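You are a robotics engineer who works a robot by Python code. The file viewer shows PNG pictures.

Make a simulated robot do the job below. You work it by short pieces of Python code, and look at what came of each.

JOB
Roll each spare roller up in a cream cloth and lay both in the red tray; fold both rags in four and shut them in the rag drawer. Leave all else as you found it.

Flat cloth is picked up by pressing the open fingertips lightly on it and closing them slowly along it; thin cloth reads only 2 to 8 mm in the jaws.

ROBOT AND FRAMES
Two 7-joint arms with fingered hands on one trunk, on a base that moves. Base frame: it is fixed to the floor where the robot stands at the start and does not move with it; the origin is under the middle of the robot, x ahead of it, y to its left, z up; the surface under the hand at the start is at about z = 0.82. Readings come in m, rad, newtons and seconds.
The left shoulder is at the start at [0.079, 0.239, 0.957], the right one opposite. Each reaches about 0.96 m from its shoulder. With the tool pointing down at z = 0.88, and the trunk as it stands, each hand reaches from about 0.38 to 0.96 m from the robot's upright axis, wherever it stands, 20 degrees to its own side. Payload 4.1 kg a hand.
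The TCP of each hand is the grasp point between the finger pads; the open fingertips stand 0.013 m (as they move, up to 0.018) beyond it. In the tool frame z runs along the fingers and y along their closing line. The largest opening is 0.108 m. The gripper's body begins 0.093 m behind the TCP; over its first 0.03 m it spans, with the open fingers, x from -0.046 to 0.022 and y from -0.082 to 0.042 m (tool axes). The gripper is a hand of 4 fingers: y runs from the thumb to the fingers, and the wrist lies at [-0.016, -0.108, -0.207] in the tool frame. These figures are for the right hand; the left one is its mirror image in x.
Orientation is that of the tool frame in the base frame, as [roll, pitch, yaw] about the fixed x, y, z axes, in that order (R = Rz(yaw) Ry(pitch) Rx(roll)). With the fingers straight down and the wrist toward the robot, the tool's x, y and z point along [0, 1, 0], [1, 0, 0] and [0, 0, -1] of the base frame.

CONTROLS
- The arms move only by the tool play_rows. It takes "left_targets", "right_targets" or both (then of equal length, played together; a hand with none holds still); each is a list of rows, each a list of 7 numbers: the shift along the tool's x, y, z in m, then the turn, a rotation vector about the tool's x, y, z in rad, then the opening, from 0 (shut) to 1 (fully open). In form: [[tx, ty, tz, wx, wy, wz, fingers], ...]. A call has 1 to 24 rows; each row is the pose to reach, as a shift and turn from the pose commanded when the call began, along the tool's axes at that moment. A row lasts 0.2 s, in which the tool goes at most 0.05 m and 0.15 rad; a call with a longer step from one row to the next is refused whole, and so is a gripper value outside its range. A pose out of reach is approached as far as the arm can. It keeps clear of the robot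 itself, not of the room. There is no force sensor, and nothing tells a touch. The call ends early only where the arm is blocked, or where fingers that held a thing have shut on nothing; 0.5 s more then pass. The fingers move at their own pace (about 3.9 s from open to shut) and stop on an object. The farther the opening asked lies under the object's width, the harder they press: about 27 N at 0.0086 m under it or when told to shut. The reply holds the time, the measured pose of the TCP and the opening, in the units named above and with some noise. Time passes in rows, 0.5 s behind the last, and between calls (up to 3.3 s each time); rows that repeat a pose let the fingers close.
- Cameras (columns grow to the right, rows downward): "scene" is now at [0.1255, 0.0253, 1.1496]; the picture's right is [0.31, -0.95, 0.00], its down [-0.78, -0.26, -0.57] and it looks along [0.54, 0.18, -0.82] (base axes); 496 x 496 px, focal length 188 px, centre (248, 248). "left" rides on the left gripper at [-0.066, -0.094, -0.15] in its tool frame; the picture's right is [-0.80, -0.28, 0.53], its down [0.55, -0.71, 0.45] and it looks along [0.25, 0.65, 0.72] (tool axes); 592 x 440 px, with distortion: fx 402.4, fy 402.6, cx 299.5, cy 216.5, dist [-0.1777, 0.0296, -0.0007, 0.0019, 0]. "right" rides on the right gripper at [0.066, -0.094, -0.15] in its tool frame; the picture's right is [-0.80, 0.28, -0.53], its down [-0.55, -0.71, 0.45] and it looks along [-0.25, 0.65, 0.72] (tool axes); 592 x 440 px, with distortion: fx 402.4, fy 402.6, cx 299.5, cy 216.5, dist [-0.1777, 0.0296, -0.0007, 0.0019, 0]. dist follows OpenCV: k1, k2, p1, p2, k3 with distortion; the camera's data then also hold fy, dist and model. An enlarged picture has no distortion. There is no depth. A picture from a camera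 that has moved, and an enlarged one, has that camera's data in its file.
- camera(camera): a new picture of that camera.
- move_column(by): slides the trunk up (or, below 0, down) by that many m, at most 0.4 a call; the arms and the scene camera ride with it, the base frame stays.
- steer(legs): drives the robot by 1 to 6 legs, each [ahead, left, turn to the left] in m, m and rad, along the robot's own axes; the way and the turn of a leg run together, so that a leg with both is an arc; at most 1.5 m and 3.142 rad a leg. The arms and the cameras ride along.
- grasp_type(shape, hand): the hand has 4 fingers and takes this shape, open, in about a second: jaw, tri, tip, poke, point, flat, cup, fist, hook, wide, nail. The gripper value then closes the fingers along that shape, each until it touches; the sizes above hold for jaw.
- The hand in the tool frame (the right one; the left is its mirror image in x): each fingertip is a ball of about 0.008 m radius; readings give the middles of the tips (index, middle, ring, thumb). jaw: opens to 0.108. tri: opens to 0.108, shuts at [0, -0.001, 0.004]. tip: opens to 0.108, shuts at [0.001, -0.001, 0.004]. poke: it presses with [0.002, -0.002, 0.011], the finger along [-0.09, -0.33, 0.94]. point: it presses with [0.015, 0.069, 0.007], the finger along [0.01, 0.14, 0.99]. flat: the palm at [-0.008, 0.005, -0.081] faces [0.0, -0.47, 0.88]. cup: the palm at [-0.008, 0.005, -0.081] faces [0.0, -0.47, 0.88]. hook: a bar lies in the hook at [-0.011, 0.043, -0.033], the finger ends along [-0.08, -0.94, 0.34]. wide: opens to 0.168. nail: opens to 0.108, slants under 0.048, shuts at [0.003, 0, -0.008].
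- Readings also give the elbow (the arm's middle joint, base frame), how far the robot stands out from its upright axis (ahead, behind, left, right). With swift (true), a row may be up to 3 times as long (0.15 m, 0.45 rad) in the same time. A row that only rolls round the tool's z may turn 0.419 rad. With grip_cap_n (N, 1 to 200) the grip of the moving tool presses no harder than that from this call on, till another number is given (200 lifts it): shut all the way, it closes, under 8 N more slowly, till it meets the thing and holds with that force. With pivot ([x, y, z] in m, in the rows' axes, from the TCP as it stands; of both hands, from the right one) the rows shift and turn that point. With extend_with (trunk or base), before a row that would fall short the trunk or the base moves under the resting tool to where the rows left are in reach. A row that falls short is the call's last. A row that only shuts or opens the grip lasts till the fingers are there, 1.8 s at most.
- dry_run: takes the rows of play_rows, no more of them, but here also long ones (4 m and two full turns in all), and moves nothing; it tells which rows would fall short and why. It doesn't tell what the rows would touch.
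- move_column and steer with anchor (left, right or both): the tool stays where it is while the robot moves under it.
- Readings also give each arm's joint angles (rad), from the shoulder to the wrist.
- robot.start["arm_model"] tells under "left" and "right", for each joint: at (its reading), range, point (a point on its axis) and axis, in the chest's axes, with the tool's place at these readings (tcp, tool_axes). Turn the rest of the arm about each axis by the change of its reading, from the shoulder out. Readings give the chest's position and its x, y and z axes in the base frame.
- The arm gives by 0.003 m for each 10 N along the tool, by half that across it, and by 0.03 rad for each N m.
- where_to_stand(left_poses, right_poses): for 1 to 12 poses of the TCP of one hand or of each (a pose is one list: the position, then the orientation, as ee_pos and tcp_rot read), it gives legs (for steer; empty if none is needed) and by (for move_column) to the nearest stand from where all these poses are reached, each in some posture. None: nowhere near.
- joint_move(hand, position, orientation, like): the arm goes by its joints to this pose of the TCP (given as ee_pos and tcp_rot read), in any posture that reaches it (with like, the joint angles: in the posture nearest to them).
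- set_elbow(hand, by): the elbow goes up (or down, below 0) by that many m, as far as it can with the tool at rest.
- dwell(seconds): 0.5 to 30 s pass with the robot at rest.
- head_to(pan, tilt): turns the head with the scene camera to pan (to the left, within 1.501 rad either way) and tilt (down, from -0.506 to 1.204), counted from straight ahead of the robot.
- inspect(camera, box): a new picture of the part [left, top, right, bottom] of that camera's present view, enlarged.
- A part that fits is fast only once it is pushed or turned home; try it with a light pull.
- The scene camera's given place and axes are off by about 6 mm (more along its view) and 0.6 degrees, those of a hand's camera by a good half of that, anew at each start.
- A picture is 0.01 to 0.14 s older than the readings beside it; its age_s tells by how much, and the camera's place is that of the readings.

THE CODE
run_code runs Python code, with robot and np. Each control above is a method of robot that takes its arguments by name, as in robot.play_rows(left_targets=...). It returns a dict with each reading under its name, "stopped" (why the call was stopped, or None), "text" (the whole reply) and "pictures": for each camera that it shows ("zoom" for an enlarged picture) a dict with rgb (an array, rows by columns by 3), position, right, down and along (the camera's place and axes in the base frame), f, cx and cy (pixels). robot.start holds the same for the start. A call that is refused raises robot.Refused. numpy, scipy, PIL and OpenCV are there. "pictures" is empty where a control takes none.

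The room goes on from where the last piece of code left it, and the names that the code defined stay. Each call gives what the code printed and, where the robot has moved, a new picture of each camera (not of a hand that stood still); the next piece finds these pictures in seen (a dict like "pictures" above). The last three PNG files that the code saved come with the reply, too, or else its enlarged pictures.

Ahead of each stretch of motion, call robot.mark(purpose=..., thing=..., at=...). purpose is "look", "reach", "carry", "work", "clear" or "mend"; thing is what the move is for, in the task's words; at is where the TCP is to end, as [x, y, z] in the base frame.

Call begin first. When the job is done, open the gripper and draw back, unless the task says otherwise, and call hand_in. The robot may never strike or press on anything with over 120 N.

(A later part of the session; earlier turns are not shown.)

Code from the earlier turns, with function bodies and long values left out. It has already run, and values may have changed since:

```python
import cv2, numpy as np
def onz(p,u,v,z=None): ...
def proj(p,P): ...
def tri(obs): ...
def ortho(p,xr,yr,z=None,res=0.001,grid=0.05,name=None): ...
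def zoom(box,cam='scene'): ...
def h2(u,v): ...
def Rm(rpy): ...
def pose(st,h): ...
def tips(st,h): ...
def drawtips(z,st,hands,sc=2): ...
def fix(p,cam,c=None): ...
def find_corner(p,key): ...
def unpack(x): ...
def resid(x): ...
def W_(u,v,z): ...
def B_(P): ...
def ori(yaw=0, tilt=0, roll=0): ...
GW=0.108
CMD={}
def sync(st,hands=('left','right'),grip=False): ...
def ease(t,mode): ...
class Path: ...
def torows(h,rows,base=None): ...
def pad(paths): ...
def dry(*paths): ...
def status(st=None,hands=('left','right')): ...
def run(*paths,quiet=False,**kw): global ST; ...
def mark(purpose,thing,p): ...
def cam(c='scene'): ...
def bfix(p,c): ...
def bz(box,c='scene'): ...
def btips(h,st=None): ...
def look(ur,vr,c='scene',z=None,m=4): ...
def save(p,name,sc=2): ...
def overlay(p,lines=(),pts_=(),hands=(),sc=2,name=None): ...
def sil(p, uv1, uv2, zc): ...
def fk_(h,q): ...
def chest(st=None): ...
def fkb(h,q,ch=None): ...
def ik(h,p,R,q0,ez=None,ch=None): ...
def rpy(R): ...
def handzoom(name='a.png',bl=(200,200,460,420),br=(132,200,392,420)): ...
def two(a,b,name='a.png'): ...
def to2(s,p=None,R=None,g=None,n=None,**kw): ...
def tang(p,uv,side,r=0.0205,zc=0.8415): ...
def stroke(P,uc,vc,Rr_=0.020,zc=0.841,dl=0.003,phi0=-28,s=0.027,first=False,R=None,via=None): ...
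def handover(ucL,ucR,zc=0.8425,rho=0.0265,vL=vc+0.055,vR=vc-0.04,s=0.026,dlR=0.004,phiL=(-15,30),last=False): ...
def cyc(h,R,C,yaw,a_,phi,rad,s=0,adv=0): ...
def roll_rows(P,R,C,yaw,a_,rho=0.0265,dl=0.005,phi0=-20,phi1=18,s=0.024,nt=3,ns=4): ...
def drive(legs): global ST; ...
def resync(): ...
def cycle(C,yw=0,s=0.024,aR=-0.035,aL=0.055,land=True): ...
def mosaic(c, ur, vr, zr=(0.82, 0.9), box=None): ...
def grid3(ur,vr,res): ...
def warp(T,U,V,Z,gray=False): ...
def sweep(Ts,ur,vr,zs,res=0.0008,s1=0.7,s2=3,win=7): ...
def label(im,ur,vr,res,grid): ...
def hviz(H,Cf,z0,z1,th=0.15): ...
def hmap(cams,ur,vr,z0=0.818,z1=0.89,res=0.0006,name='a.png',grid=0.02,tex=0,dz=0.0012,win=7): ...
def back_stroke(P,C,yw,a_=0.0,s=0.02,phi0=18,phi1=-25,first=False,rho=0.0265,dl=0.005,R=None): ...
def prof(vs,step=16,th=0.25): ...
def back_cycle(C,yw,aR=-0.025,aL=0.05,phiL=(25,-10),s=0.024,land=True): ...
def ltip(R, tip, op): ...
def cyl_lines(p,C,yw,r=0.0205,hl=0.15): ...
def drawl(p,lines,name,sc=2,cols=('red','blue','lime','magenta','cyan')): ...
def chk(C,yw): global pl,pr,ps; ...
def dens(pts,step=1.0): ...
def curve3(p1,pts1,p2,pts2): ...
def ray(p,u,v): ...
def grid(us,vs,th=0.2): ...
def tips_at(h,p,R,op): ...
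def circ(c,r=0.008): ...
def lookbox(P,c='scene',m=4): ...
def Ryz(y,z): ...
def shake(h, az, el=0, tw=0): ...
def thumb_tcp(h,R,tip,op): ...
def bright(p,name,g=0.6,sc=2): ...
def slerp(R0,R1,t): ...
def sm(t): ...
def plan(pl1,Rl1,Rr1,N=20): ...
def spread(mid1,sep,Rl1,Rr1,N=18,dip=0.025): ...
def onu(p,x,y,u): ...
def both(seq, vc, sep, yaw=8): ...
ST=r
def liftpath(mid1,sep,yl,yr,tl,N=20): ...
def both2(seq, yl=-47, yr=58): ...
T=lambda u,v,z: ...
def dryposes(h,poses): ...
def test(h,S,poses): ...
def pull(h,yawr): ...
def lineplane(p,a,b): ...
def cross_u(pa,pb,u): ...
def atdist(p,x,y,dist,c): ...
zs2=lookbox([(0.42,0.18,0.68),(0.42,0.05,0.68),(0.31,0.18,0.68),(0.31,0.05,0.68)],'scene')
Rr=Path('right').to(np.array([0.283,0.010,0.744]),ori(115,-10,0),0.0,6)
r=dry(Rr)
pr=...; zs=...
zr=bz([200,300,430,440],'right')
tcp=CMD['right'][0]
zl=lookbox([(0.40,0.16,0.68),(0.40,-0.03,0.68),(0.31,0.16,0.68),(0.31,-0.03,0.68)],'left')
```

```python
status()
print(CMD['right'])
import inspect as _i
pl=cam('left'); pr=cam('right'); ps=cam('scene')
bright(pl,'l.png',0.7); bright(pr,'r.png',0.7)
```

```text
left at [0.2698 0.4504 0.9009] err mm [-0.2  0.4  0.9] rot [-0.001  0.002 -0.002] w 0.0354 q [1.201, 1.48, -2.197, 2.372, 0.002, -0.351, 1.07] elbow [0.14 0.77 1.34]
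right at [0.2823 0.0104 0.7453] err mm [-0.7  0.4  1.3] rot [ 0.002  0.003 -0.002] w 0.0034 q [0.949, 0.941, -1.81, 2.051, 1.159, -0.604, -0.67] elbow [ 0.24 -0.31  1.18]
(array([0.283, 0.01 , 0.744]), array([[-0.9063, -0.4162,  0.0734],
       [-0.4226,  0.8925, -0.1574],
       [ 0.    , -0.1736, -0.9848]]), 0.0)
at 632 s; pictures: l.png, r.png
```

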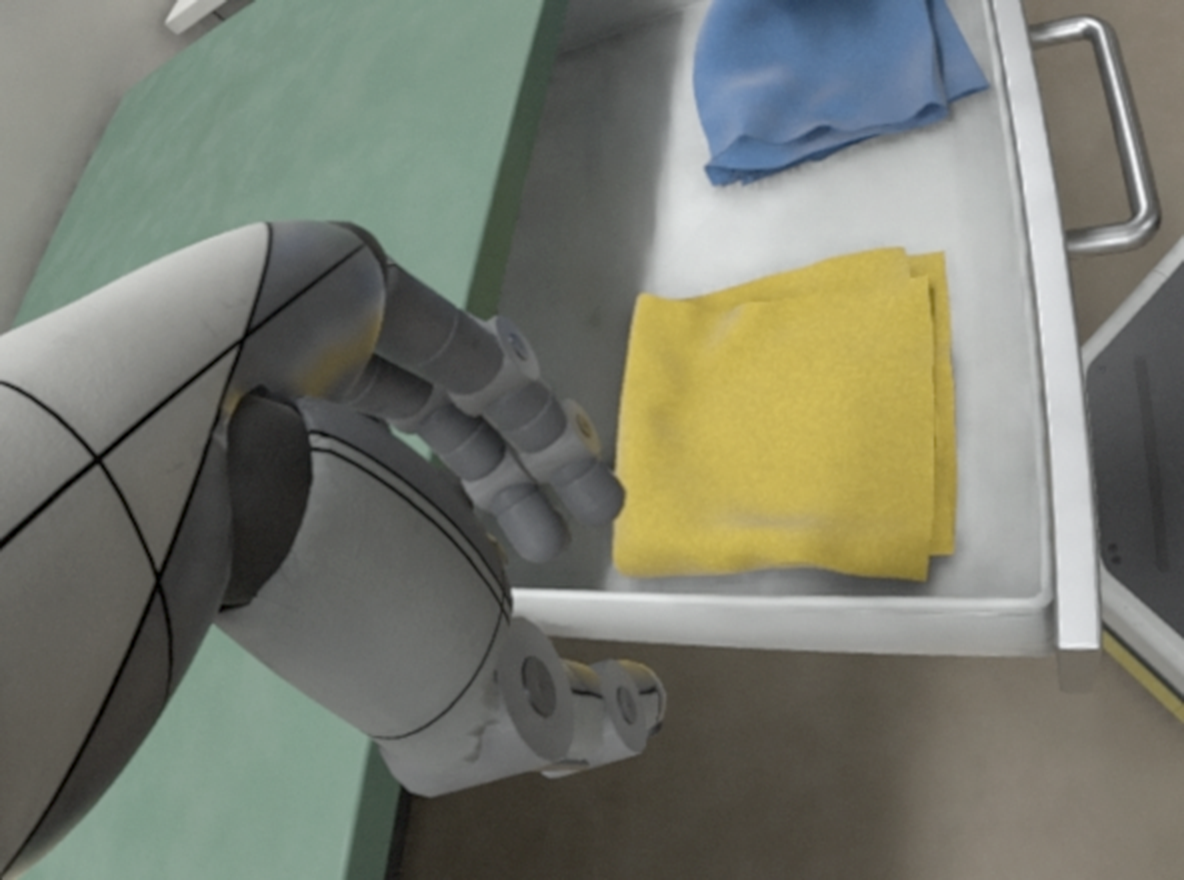

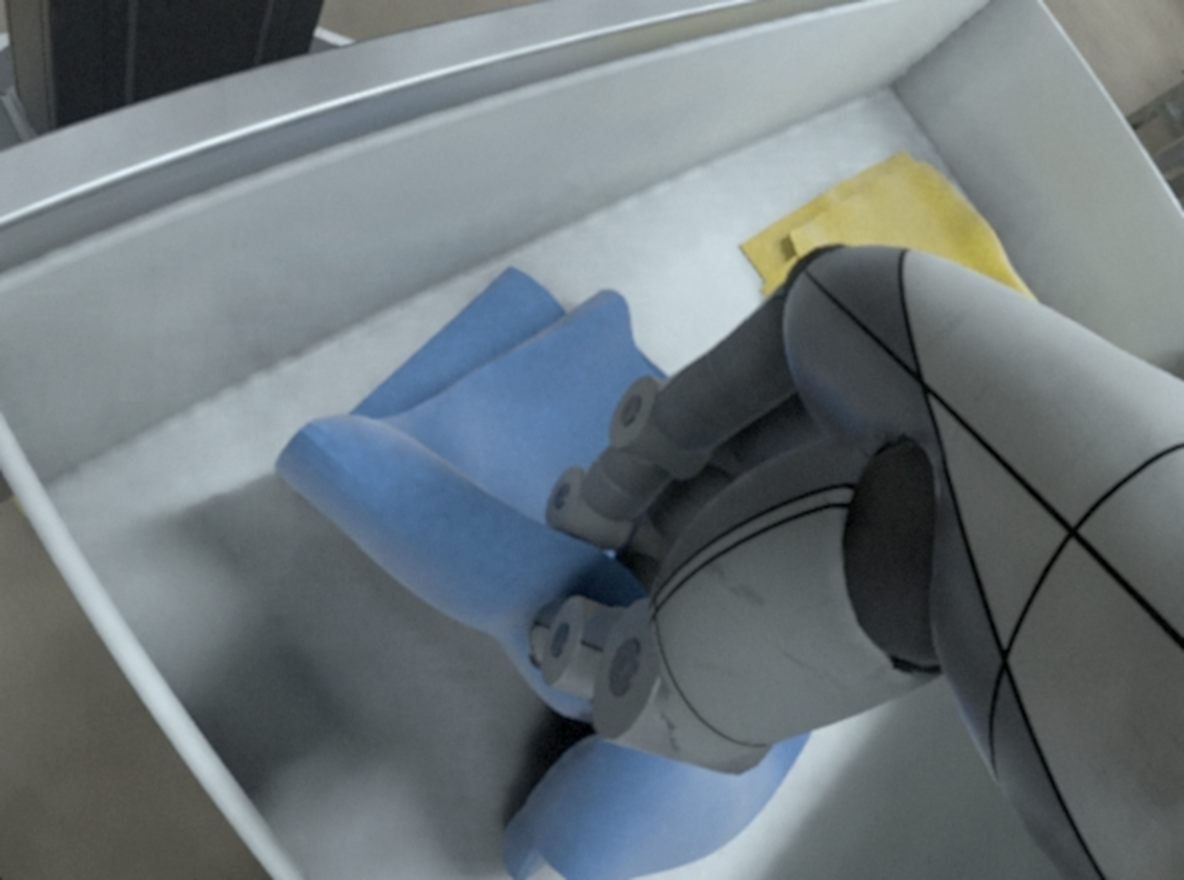

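```python
p=lookbox([(0.16,-0.09,0.676),(0.42,-0.09,0.8),(0.16,0.2,0.676),(0.42,0.2,0.8)])
bright(p,'z.png',0.8)
print(btips('right'))
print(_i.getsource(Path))
```

```text
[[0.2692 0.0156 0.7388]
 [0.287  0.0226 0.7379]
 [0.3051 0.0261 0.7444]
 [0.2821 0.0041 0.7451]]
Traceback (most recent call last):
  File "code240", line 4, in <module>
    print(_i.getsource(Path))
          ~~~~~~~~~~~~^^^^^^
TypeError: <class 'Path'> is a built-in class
at 632 s; pictures: z.png
```

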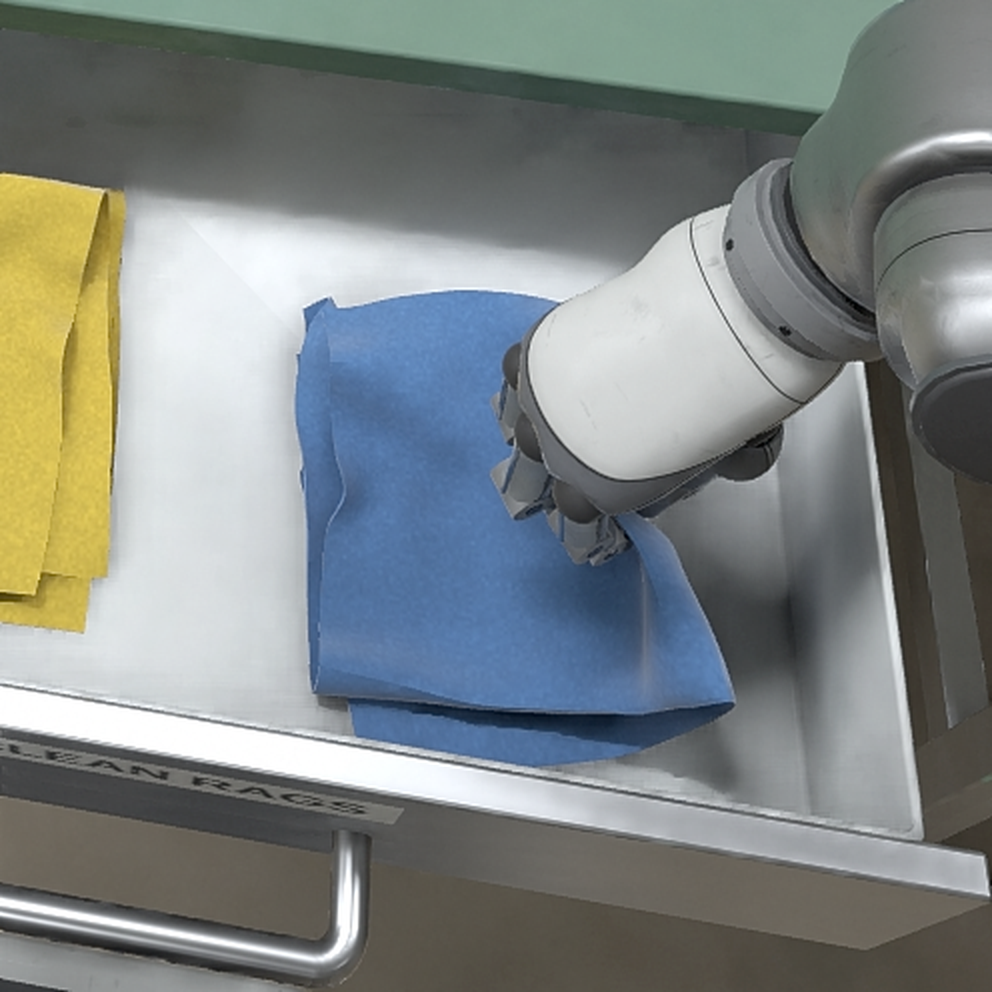

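```python
p0,R0,_=CMD['right']
d=-R0[:,1].copy(); d[2]=0; d/=np.linalg.norm(d)
a=Path('right')
for s,dz,op in [(.002,0,.006),(.004,0,.012),(.007,0,.018),(.010,.001,.024),(.013,.003,.030),(.016,.008,.035),(.018,.018,.036),(.018,.034,.036),(.016,.055,.036),(.014,.075,.036)]:
    a.add(p0+s*d+np.array([0,0,dz]),R0,op/GW)
print(a.rows[-1][2], CMD['left'][2])
r=dry(a); print(r['text'][:200])
if r['text'].startswith('every'):
    mark('clear','blue rag',a.rows[-1][0])
    run(a)
    p=lookbox([(0.16,-0.09,0.676),(0.42,-0.09,0.8),(0.16,0.2,0.676),(0.42,0.2,0.8)])
    bright(p,'z.png',0.8); bright(cam('right'),'r.png',0.7)
```

```text
0.3333333333333333 0.33
10 rows; every row is in reach
right fingertips at the last pose, as now bent (base frame): [[0.274, -0.014, 0.813], [0.292, -0.007, 0.813], [0.312, -0.005, 0.819], [0.287, -0.025, 0.82]]
every row is in reach
right fingertips at the last pose, as now bent (base frame): [[0.274, -0.014, 0.813], [0.292, -0.007, 0.813], [0.312, -0.005, 0.819], [0.287, -0.025, 0.82]]
NOTE: ["right joints allow a turn about the tool's z of: [3.491, -3.665]"]
t 634.4 chest z 1.2969
right at [ 0.2876 -0.0016  0.8196] err mm [-1.3  1.1  0.6] rot [ 0.004  0.002 -0.004] w 0.0343 q [1.077, 1.066, -1.801, 2.218, 1.253, -0.649, -0.658] elbow [ 0.24 -0.33  1.24]
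at 634 s; pictures: scene, right, z.png, r.png
```

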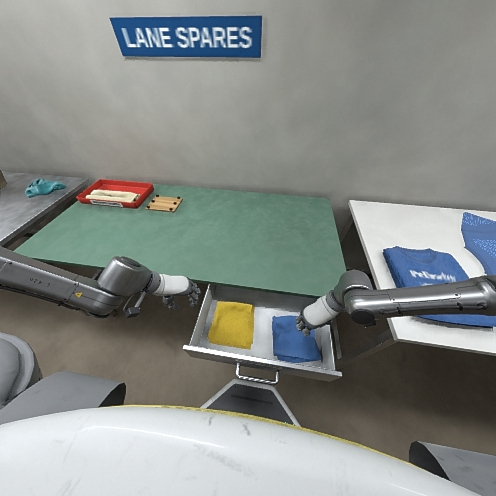

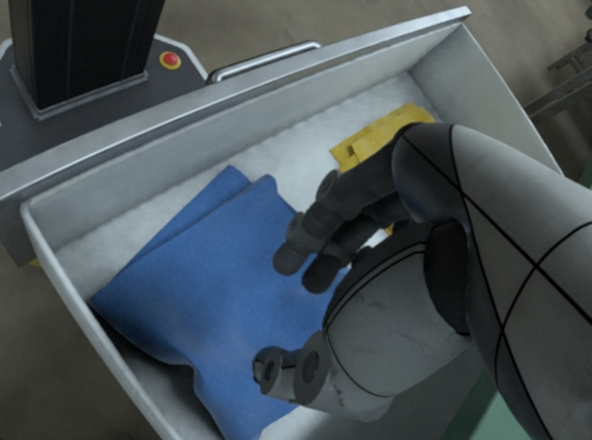

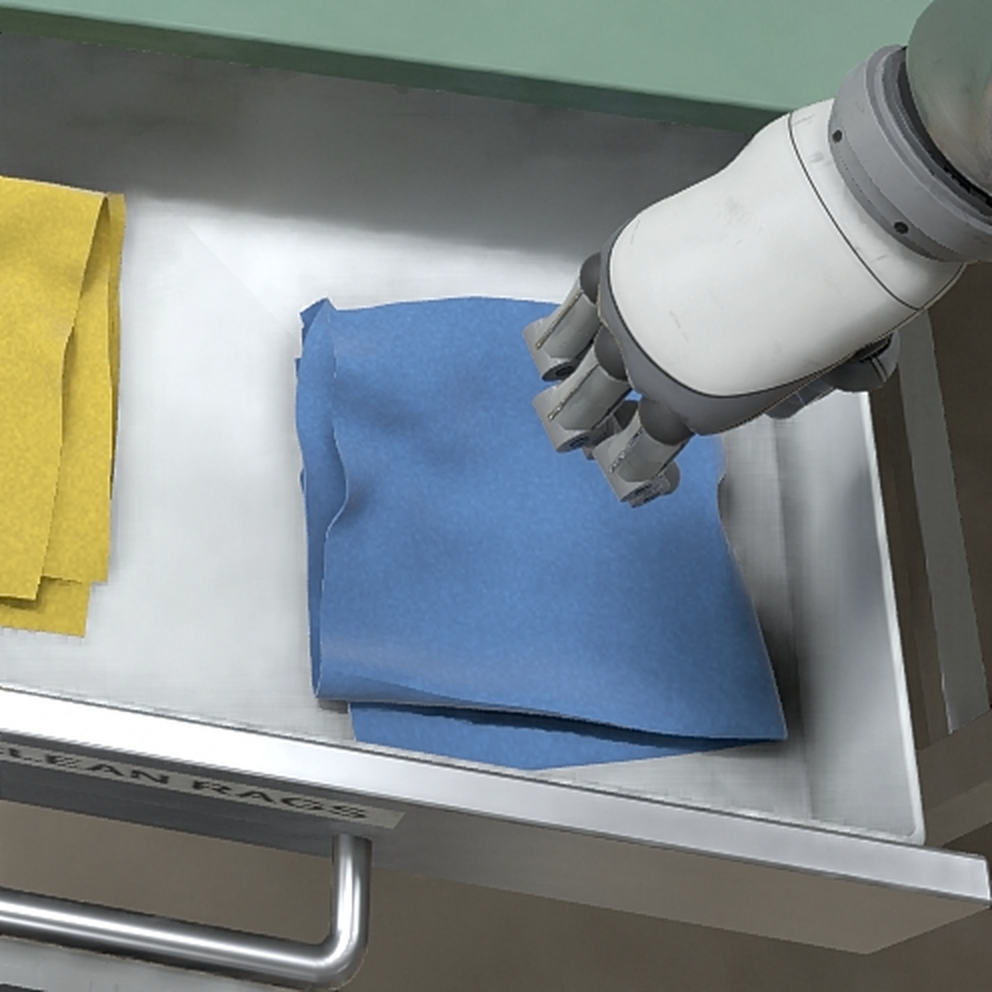

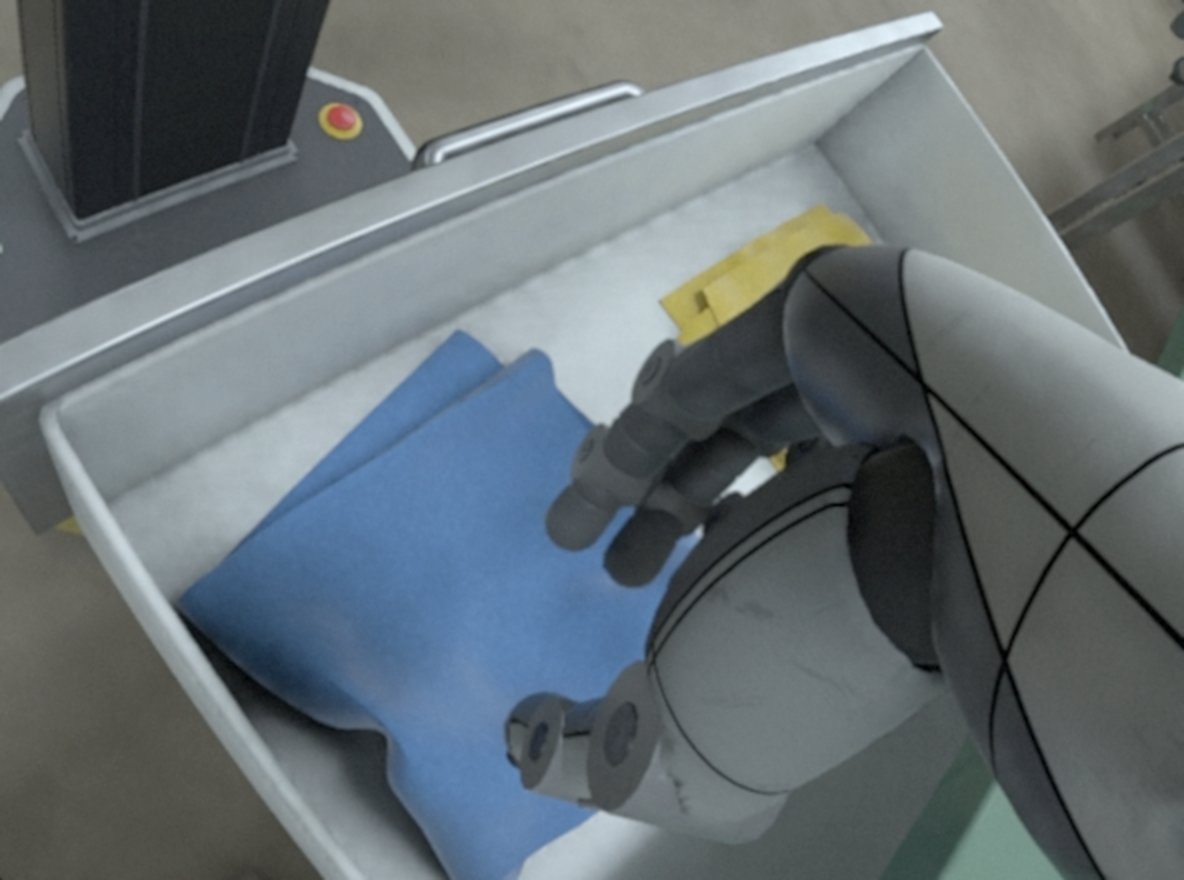

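```python
pr=cam('right'); ps=lookbox([(0.16,-0.09,0.676),(0.42,-0.09,0.7),(0.16,0.16,0.676),(0.42,0.16,0.7)])
pz=bz((60,250,316,440),'right'); bright(pz,'rz.png',0.65)
bright(ps,'z.png',0.8)
ortho(pr,(0.15,0.43),(-0.1,0.18),z=0.686,res=0.0004,name='o.png')
```

```text
at 634 s; pictures: rz.png, z.png, o.png
```

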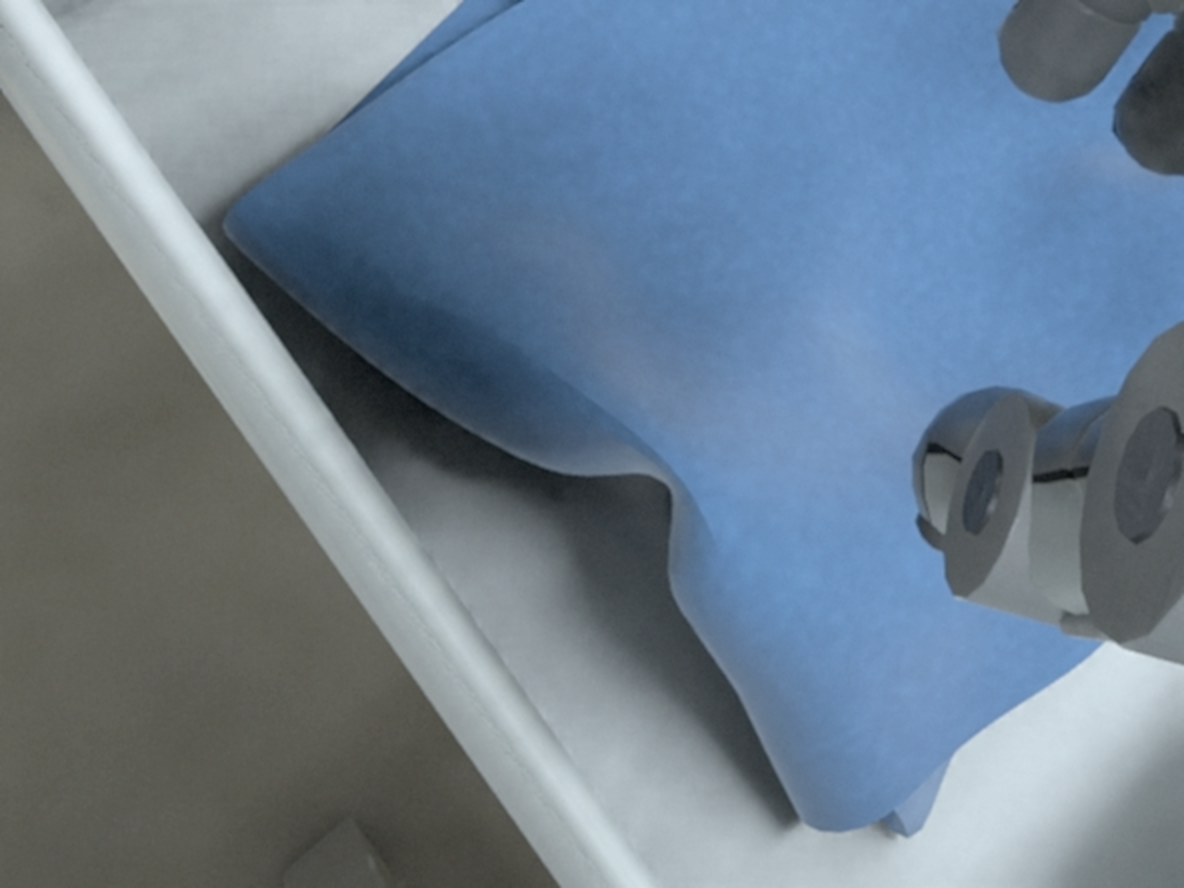

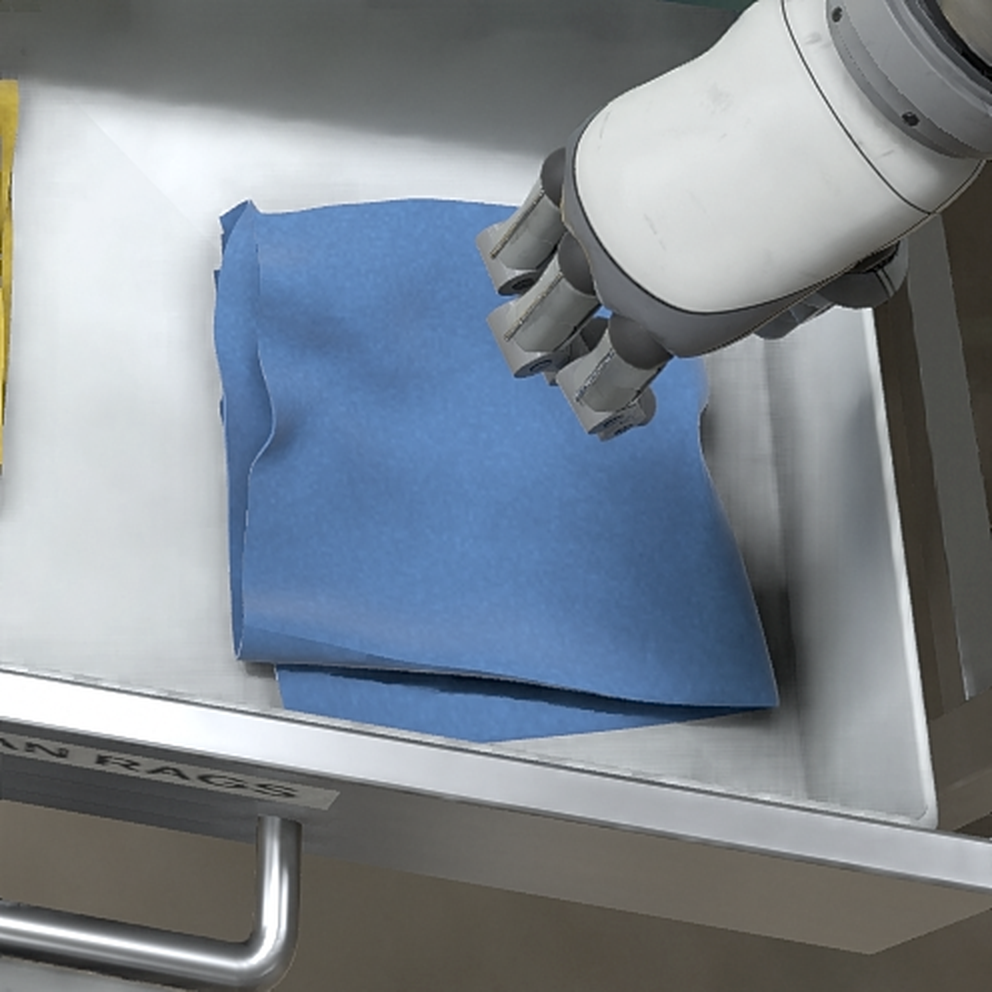

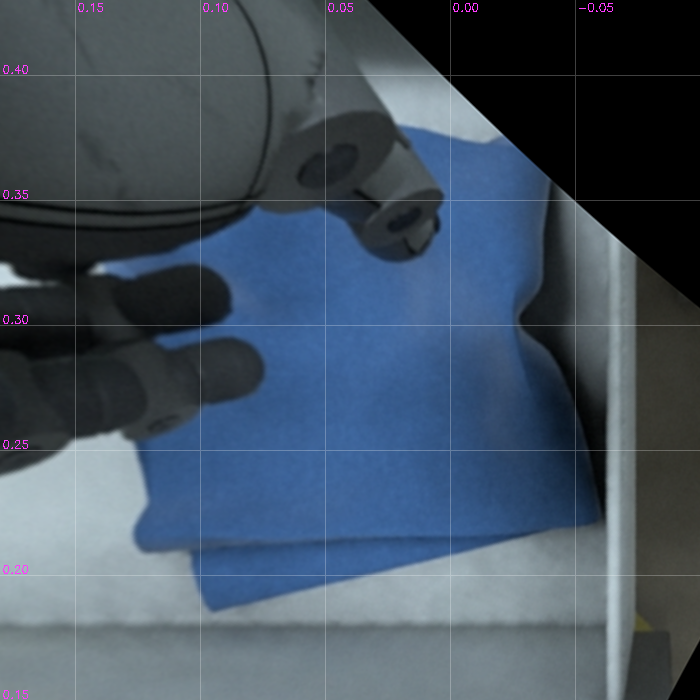

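```python
print('notch',tri([(ps,*h2(700,432)),(pz,*h2(672,487))]))
print('corner',tri([(ps,*h2(778,706)),(pz,*h2(225,222))]))
print('near-left top corner',tri([(ps,*h2(238,658)),(pr,*h2(542,352))]))
print('near-left bottom corner', onz(pr,*h2(460,330),0.678))
for xy in [(225,222),(560,472),(672,487),(672,585),(810,825),(905,835),(955,750),(1100,645)]:
    print(xy, onz(pz,*h2(*xy),0.68), onz(pz,*h2(*xy),0.70))
print(pz['position'], ps['position'])
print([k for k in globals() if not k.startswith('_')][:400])
```

```text
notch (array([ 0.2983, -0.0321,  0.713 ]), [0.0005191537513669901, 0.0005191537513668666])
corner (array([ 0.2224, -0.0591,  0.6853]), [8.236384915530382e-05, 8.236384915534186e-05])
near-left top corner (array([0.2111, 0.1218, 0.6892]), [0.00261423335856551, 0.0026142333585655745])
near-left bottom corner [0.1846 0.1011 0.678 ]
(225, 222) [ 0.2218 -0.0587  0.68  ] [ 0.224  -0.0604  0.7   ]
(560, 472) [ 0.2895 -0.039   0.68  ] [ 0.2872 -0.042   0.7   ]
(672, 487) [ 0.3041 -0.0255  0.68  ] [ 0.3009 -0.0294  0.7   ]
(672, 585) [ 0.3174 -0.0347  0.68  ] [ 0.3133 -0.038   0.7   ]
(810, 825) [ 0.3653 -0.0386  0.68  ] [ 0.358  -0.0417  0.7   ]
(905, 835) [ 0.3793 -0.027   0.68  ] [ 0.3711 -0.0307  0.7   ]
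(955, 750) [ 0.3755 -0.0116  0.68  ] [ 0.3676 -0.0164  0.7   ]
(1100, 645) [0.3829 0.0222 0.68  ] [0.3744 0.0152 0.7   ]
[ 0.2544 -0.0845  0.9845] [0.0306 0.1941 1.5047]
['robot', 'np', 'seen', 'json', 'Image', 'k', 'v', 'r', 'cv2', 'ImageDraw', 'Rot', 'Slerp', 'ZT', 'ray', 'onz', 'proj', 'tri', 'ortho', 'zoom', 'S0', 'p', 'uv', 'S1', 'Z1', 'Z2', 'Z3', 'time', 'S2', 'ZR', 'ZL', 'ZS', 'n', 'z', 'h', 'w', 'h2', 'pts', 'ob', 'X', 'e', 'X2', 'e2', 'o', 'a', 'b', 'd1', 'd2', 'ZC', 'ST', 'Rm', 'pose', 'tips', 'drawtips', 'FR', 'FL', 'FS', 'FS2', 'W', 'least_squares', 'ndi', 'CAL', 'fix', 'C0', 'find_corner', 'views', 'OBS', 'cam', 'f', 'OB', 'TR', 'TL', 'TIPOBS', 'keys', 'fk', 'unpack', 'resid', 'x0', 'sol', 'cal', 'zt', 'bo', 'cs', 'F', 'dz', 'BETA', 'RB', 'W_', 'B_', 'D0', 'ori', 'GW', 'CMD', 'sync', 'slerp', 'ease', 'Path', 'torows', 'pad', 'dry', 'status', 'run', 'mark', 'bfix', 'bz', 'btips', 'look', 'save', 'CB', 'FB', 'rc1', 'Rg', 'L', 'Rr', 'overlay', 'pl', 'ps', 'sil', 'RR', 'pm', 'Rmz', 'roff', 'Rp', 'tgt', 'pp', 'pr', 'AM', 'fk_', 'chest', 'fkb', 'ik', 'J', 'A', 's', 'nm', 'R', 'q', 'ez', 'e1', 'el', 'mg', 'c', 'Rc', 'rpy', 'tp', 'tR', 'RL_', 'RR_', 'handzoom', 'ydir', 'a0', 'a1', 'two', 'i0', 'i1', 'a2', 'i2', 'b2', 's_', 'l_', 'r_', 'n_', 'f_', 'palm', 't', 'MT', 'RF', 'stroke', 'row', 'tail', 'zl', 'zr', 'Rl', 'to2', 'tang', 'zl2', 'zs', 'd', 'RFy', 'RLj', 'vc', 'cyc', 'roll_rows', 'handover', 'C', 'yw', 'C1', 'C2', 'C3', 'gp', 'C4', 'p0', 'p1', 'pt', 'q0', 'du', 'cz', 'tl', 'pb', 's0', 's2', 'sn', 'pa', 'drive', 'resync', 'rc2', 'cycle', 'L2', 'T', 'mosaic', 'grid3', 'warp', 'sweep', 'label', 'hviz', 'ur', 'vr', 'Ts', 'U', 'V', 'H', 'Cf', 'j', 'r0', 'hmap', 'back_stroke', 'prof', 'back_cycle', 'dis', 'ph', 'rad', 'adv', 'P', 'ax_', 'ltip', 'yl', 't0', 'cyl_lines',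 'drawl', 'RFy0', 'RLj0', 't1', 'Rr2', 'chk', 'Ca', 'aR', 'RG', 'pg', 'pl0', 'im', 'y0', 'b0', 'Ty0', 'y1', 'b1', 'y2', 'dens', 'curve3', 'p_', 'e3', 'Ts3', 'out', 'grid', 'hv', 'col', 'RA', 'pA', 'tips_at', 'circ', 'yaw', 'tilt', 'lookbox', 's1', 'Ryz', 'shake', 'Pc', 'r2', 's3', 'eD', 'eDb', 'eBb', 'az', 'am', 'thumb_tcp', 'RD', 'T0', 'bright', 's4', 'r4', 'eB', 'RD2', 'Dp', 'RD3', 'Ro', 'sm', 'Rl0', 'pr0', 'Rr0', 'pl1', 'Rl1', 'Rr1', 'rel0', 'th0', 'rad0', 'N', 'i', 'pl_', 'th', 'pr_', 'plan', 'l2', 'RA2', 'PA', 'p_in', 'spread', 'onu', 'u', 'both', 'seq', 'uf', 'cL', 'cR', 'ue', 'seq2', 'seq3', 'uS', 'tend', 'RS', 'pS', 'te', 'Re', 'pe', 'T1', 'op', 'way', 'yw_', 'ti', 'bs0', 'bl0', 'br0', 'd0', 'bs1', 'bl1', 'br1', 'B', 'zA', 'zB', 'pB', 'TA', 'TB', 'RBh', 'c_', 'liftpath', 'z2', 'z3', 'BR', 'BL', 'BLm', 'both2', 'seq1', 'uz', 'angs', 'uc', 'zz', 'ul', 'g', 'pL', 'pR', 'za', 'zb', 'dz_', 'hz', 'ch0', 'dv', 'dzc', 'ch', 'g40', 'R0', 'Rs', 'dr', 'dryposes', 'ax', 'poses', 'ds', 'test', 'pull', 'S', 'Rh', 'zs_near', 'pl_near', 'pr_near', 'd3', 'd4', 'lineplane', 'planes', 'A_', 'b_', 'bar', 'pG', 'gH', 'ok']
at 634 s; pictures: none, as the robot has not moved
```

```python
for h in ('right','left'):
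    p_,R_,_=CMD[h]
    pm=B_(ST[h+'_ee_pos']) if (h+'_ee_pos') in ST else None
    print(h, np.round((btips(h)-(pm if pm is not None else p_))@R_,4))
print(list(ST.keys()))
print(robot.start['arm_model']['right']['range'])
for yaw,tilt,roll in [(8,0,0),(20,0,0),(8,-2,-3),(30,0,0)]:
    R=ori(yaw,tilt,roll)
    print(yaw,tilt,roll, dryposes('right',[((0.29,0.0,0.81),ori(60,-5)),((0.293,-0.006,0.76),R),((0.293,-0.008,0.693),R)])[:260].replace('\n',' | '))
```

```text
right [[ 0.0094  0.0252  0.0045]
 [-0.0097  0.0255  0.0037]
 [-0.0279  0.0261  0.0004]
 [-0.0022 -0.026   0.0036]]
left [[-0.0086  0.0264  0.0037]
 [ 0.0093  0.0256  0.0035]
 [ 0.0277  0.0261 -0.0005]
 [ 0.0012 -0.0255  0.0028]]
['stopped', 'text', 't', 'left_ee_pos', 'left_tcp_rot', 'left_grip_width', 'left_shape', 'left_fingertips', 'left_joint angles', 'left_elbow', 'right_ee_pos', 'right_tcp_rot', 'right_grip_width', 'right_shape', 'right_fingertips', 'right_joint angles', 'right_elbow', "right joints allow a turn about the tool's z of", 'trunk travel left (down, up)', 'robot x, y, heading', 'stands out', 'chest position', 'chest axes', 'head pan, tilt', 'pictures']
[[-1.15192, 2.96706], [-0.40143, 2.56563], [-2.56563, 2.56563], [0.03491, 2.51327], [-2.86234, 2.86234], [-2.00713, 2.00713], [-3.00197, 3.00197]]
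8 0 0 every row is in reach | right fingertips at the last pose, as now bent (base frame): [[0.316, -0.014, 0.69], [0.317, -0.033, 0.69], [0.319, -0.051, 0.694], [0.266, -0.029, 0.691]]
20 0 0 every row is in reach | right fingertips at the last pose, as now bent (base frame): [[0.313, -0.01, 0.69], [0.318, -0.028, 0.69], [0.324, -0.045, 0.694], [0.267, -0.035, 0.691]]
8 -2 -3 every row is in reach | right fingertips at the last pose, as now bent (base frame): [[0.315, -0.015, 0.689], [0.317, -0.034, 0.69], [0.319, -0.051, 0.695], [0.265, -0.03, 0.692]]
30 0 0 every row is in reach | right fingertips at the last pose, as now bent (base frame): [[0.31, -0.006, 0.69], [0.318, -0.023, 0.69], [0.327, -0.039, 0.694], [0.269, -0.039, 0.691]]
at 634 s; pictures: scene
```

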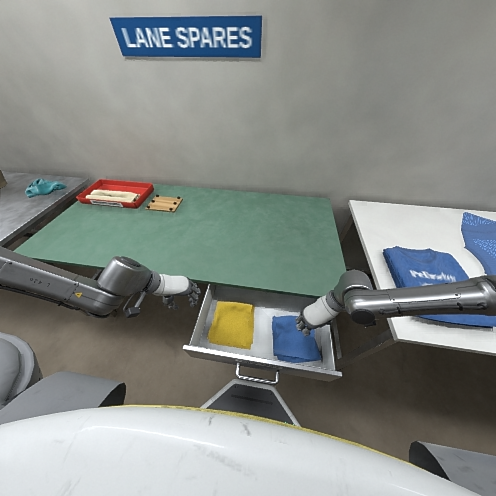

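```python
Rsm=ori(4,0.7,-2)
pS=np.array([0.295,-0.008,0.6925])
a=Path('right')
p0,R0,g0=CMD['right']
N=17
for i in range(1,N+1):
    s=i/N
    sr=min(1,i/14); sr=0.5*sr+0.5*(3*sr*sr-2*sr**3) if False else sr
    R=slerp(R0,Rsm,sr)
    # stay high until the turn is nearly done, then come down
    k=np.clip((i-7)/10,0,1); k=3*k*k-2*k**3
    p=p0+(pS-p0)*np.array([s,0,0]); p[1]=p0[1]+(pS[1]-p0[1])*s+0.012*np.sin(np.pi*s)
    p[2]=p0[2]+0.008*np.sin(np.pi*min(1,i/8))+(0.706-p0[2])*k
    a.add(p,R,g0+(0.072/GW-g0)*min(1,i/10))
for z in (0.700,0.6955,0.6925): a.add((pS[0],pS[1],z),Rsm,0.072/GW)
for p,R,g in a.rows: 
    T=tips_at('right',p,R,g*GW); print(np.round(p,3), round(np.degrees(np.arctan2(R[1,1],R[0,1]))), np.round(T[:,1].min(),3), np.round(T[:,2].min(),3))
r=dry(a)
```

```text
[ 0.289 -0.001  0.822] 107 -0.027 0.813
[0.29  0.001 0.825] 99 -0.028 0.815
[0.29  0.003 0.826] 91 -0.029 0.817
[0.29  0.004 0.827] 83 -0.029 0.818
[0.291 0.005 0.826] 75 -0.029 0.817
[0.291 0.006 0.825] 67 -0.029 0.816
[0.291 0.007 0.822] 59 -0.028 0.814
[0.292 0.007 0.816] 51 -0.027 0.808
[0.292 0.006 0.807] 43 -0.026 0.8
[0.292 0.006 0.795] 36 -0.024 0.788
[0.293 0.005 0.779] 28 -0.02 0.773
[0.293 0.003 0.762] 20 -0.016 0.757
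[0.294 0.001 0.746] 12 -0.017 0.741
[ 0.294 -0.001  0.73 ] 4 -0.026 0.726
[ 0.294 -0.003  0.718] 4 -0.028 0.713
[ 0.295 -0.005  0.709] 4 -0.03 0.705
[ 0.295 -0.008  0.706] 4 -0.033 0.702
[ 0.295 -0.008  0.7  ] 4 -0.033 0.696
[ 0.295 -0.008  0.696] 4 -0.033 0.691
[ 0.295 -0.008  0.692] 4 -0.033 0.688
20 rows; every row is in reach
right fingertips at the last pose, as now bent (base frame): [[0.318, -0.016, 0.689], [0.318, -0.035, 0.69], [0.319, -0.053, 0.695], [0.267, -0.028, 0.69]]
at 634 s; pictures: scene
```

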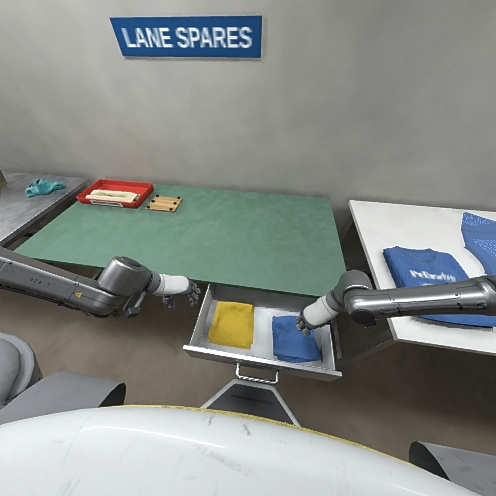

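```python
mark('reach','blue rag',pS)
run(a)
print(btips('right'))
ps=lookbox([(0.16,-0.09,0.676),(0.42,-0.09,0.7),(0.16,0.16,0.676),(0.42,0.16,0.7)])
bright(ps,'z.png',0.8); pr=cam('right'); bright(pr,'r.png',0.65)
```

```text
NOTE: ["right joints allow a turn about the tool's z of: [1.92, -6.109]"]
t 638.7 chest z 1.2973
right at [ 0.2936 -0.0073  0.6937] err mm [-1.4  0.7  1.2] rot [-0.002  0.001 -0.001] w 0.0717 q [-0.019, 0.675, -1.049, 1.894, -0.351, -1.028, 1.251] elbow [-0.03 -0.27  0.98]
[[ 0.3356  0.0046  0.69  ]
 [ 0.3373 -0.0144  0.6909]
 [ 0.3395 -0.0332  0.6953]
 [ 0.2502 -0.0156  0.6906]]
at 639 s; pictures: scene, right, z.png, r.png
```

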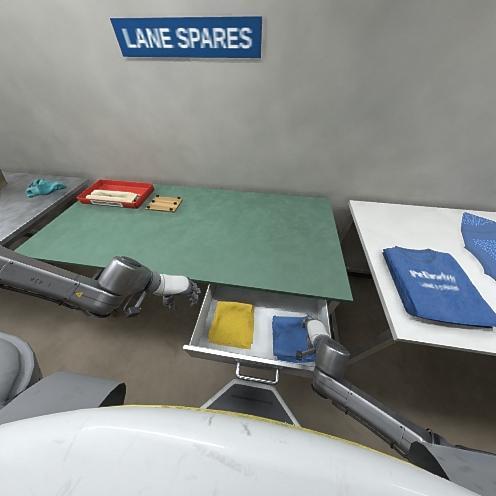

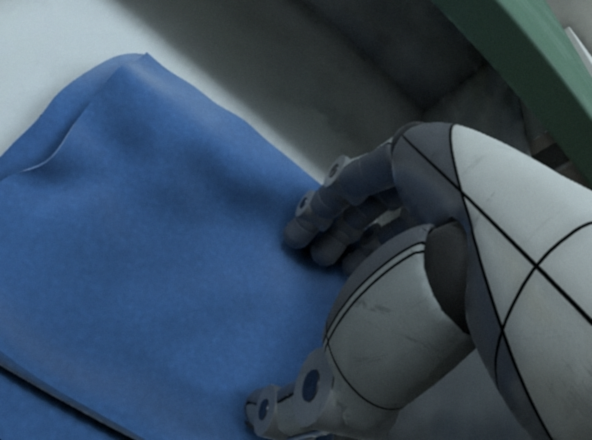

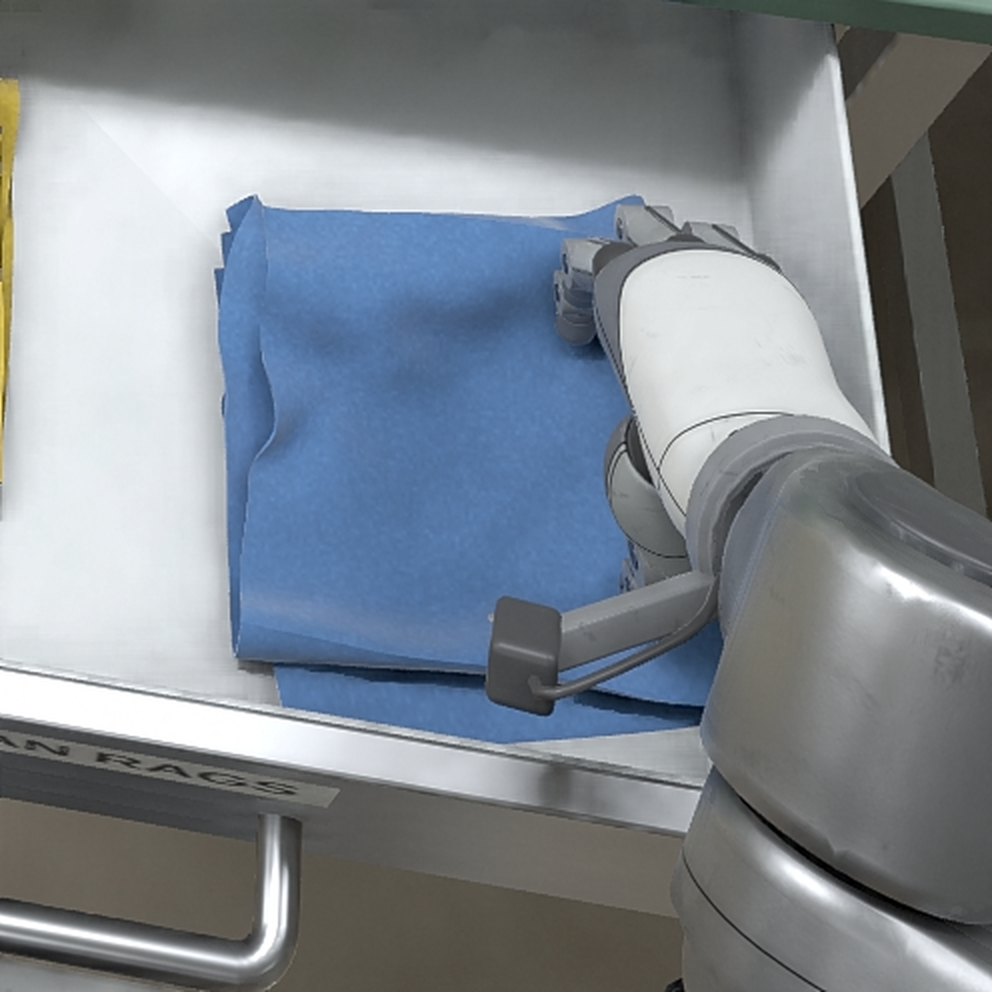

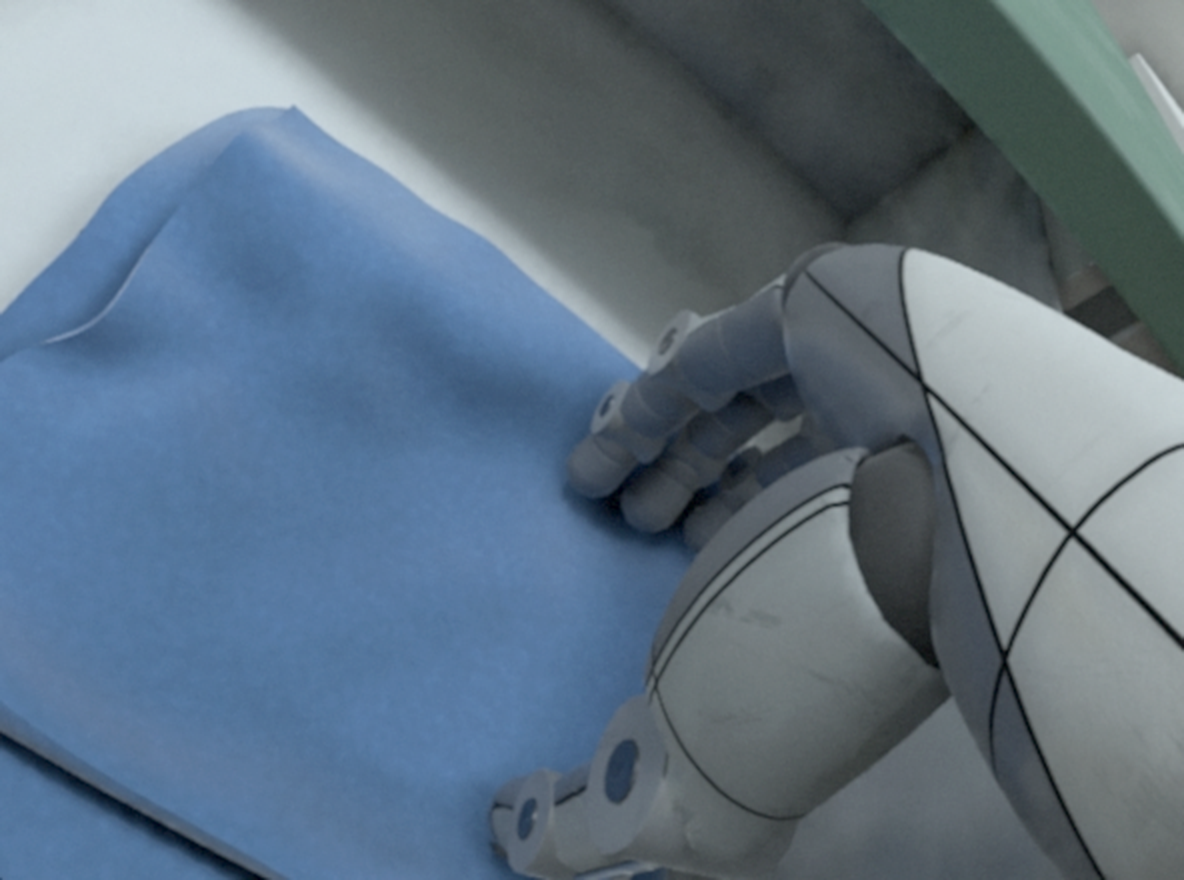

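```python
a=Path('right')
pS2=pS+np.array([0,0,-0.0015])
a.add(pS2,Rsm,0.072/GW)
for op in (0.076,0.080,0.084,0.087,0.087): a.add(pS2,Rsm,op/GW)
b=Path('right'); b.cur=a.cur
b.add(pS2+[0,0,0.003],Rsm,0.087/GW); b.add(pS2+[0,0,0.012],Rsm,0.087/GW); b.add(pS2+[0,0.001,0.03],Rsm,0.084/GW)
b.to((0.108,0.18,0.812),ori(0,21),0.033/GW,n=14,via=[(0.288,0.002,0.775),(0.255,0.04,0.828),(0.18,0.12,0.843)],e='out')
for p,R,g in b.rows:
    T=tips_at('right',p,R,g*GW); print(np.round(p,3), round(g*GW,3), np.round(T[:,0].min(),3), np.round(T[:,2].min(),3))
c=Path('right'); c.rows=a.rows+b.rows; c.cur=b.cur
r=dry(c)
```

```text
[ 0.295 -0.008  0.694] 0.087 0.244 0.69
[ 0.295 -0.008  0.703] 0.087 0.244 0.699
[ 0.295 -0.007  0.721] 0.084 0.246 0.717
[0.288 0.001 0.749] 0.08 0.241 0.744
[0.277 0.014 0.773] 0.077 0.232 0.766
[0.262 0.03  0.792] 0.073 0.219 0.784
[0.246 0.048 0.806] 0.069 0.204 0.797
[0.228 0.066 0.816] 0.066 0.188 0.806
[0.21  0.085 0.822] 0.062 0.173 0.811
[0.193 0.102 0.825] 0.059 0.158 0.814
[0.177 0.118 0.826] 0.055 0.143 0.814
[0.162 0.132 0.826] 0.051 0.13 0.814
[0.148 0.145 0.824] 0.048 0.118 0.812
[0.135 0.156 0.821] 0.044 0.108 0.809
[0.124 0.166 0.818] 0.04 0.099 0.806
[0.115 0.174 0.815] 0.037 0.092 0.803
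[0.108 0.18  0.812] 0.033 0.086 0.8
23 rows; every row is in reach
right fingertips at the last pose, as now bent (base frame): [[0.16, 0.18, 0.825], [0.16, 0.161, 0.825], [0.157, 0.143, 0.829], [0.078, 0.171, 0.794]]
at 639 s; pictures: scene
```

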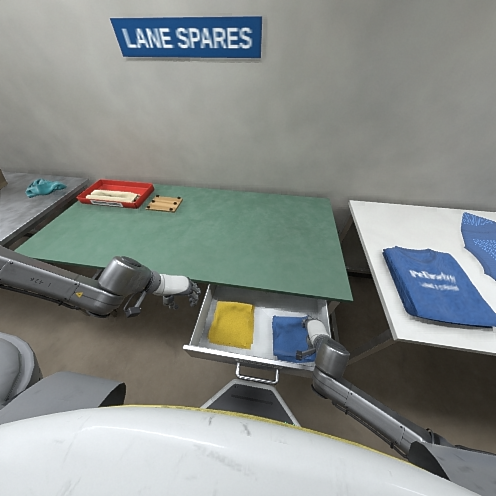

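```python
b=Path('right'); b.cur=a.cur
b.add(pS2+[0,0,0.003],Rsm,0.087/GW); b.add(pS2+[0,0,0.012],Rsm,0.087/GW); b.add(pS2+[0,0.001,0.03],Rsm,0.084/GW)
b.to((0.108,0.18,0.815),ori(0,21),0.033/GW,n=13,via=[(0.290,0.002,0.785),(0.255,0.04,0.85),(0.17,0.125,0.862)],e='out')
for p,R,g in b.rows[3:]:
    T=tips_at('right',p,R,g*GW); print(np.round(p,3), round(g*GW,3), np.round(T[:,0].min(),3), np.round(T[:,2].min(),3))
c=Path('right'); c.rows=a.rows+b.rows; c.cur=b.cur
r=dry(c)
if r['text'].startswith('every'):
    mark('work','blue rag',pS2)
    if run(a):
        mark('reach','rag drawer handle',(0.1223,0.18,0.7107))
        run(b)
    ps=lookbox([(0.16,-0.09,0.676),(0.42,-0.09,0.7),(0.16,0.16,0.676),(0.42,0.16,0.7)])
    bright(ps,'z.png',0.8); pr=cam('right'); bright(pr,'r.png',0.65)
```

```text
[0.289 0.001 0.753] 0.08 0.242 0.748
[0.278 0.013 0.782] 0.076 0.233 0.775
[0.262 0.03  0.805] 0.072 0.219 0.797
[0.244 0.05  0.821] 0.068 0.203 0.812
[0.224 0.07  0.832] 0.064 0.185 0.822
[0.204 0.089 0.839] 0.06 0.167 0.827
[0.185 0.108 0.841] 0.057 0.151 0.829
[0.167 0.125 0.84 ] 0.053 0.135 0.828
[0.151 0.14  0.836] 0.049 0.121 0.824
[0.137 0.153 0.832] 0.045 0.109 0.819
[0.125 0.164 0.826] 0.041 0.099 0.814
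[0.116 0.173 0.82 ] 0.037 0.092 0.808
[0.108 0.18  0.815] 0.033 0.086 0.803
22 rows; every row is in reach
right fingertips at the last pose, as now bent (base frame): [[0.16, 0.18, 0.828], [0.16, 0.161, 0.828], [0.157, 0.143, 0.832], [0.078, 0.171, 0.797]]
NOTE: ["right joints allow a turn about the tool's z of: [1.92, -6.109]"]
t 640.8 chest z 1.2973
right at [ 0.2933 -0.007   0.6922] err mm [-1.7  1.   1.2] rot [-0.004  0.003 -0.001] w 0.0881 q [-0.019, 0.672, -1.051, 1.89, -0.353, -1.026, 1.251] elbow [-0.03 -0.27  0.98]
NOTE: ["right joints allow a turn about the tool's z of: [0.0, -3.84]"]
t 644.6 chest z 1.2972
right at [0.1072 0.1814 0.8163] err mm [-0.8  1.4  1.3] rot [-0.     0.002  0.001] w 0.0333 q [-0.307, 0.361, -1.477, 1.976, -1.26, -1.414, 1.468] elbow [-0.16 -0.16  0.95]
at 645 s; pictures: scene, right, z.png, r.png
```

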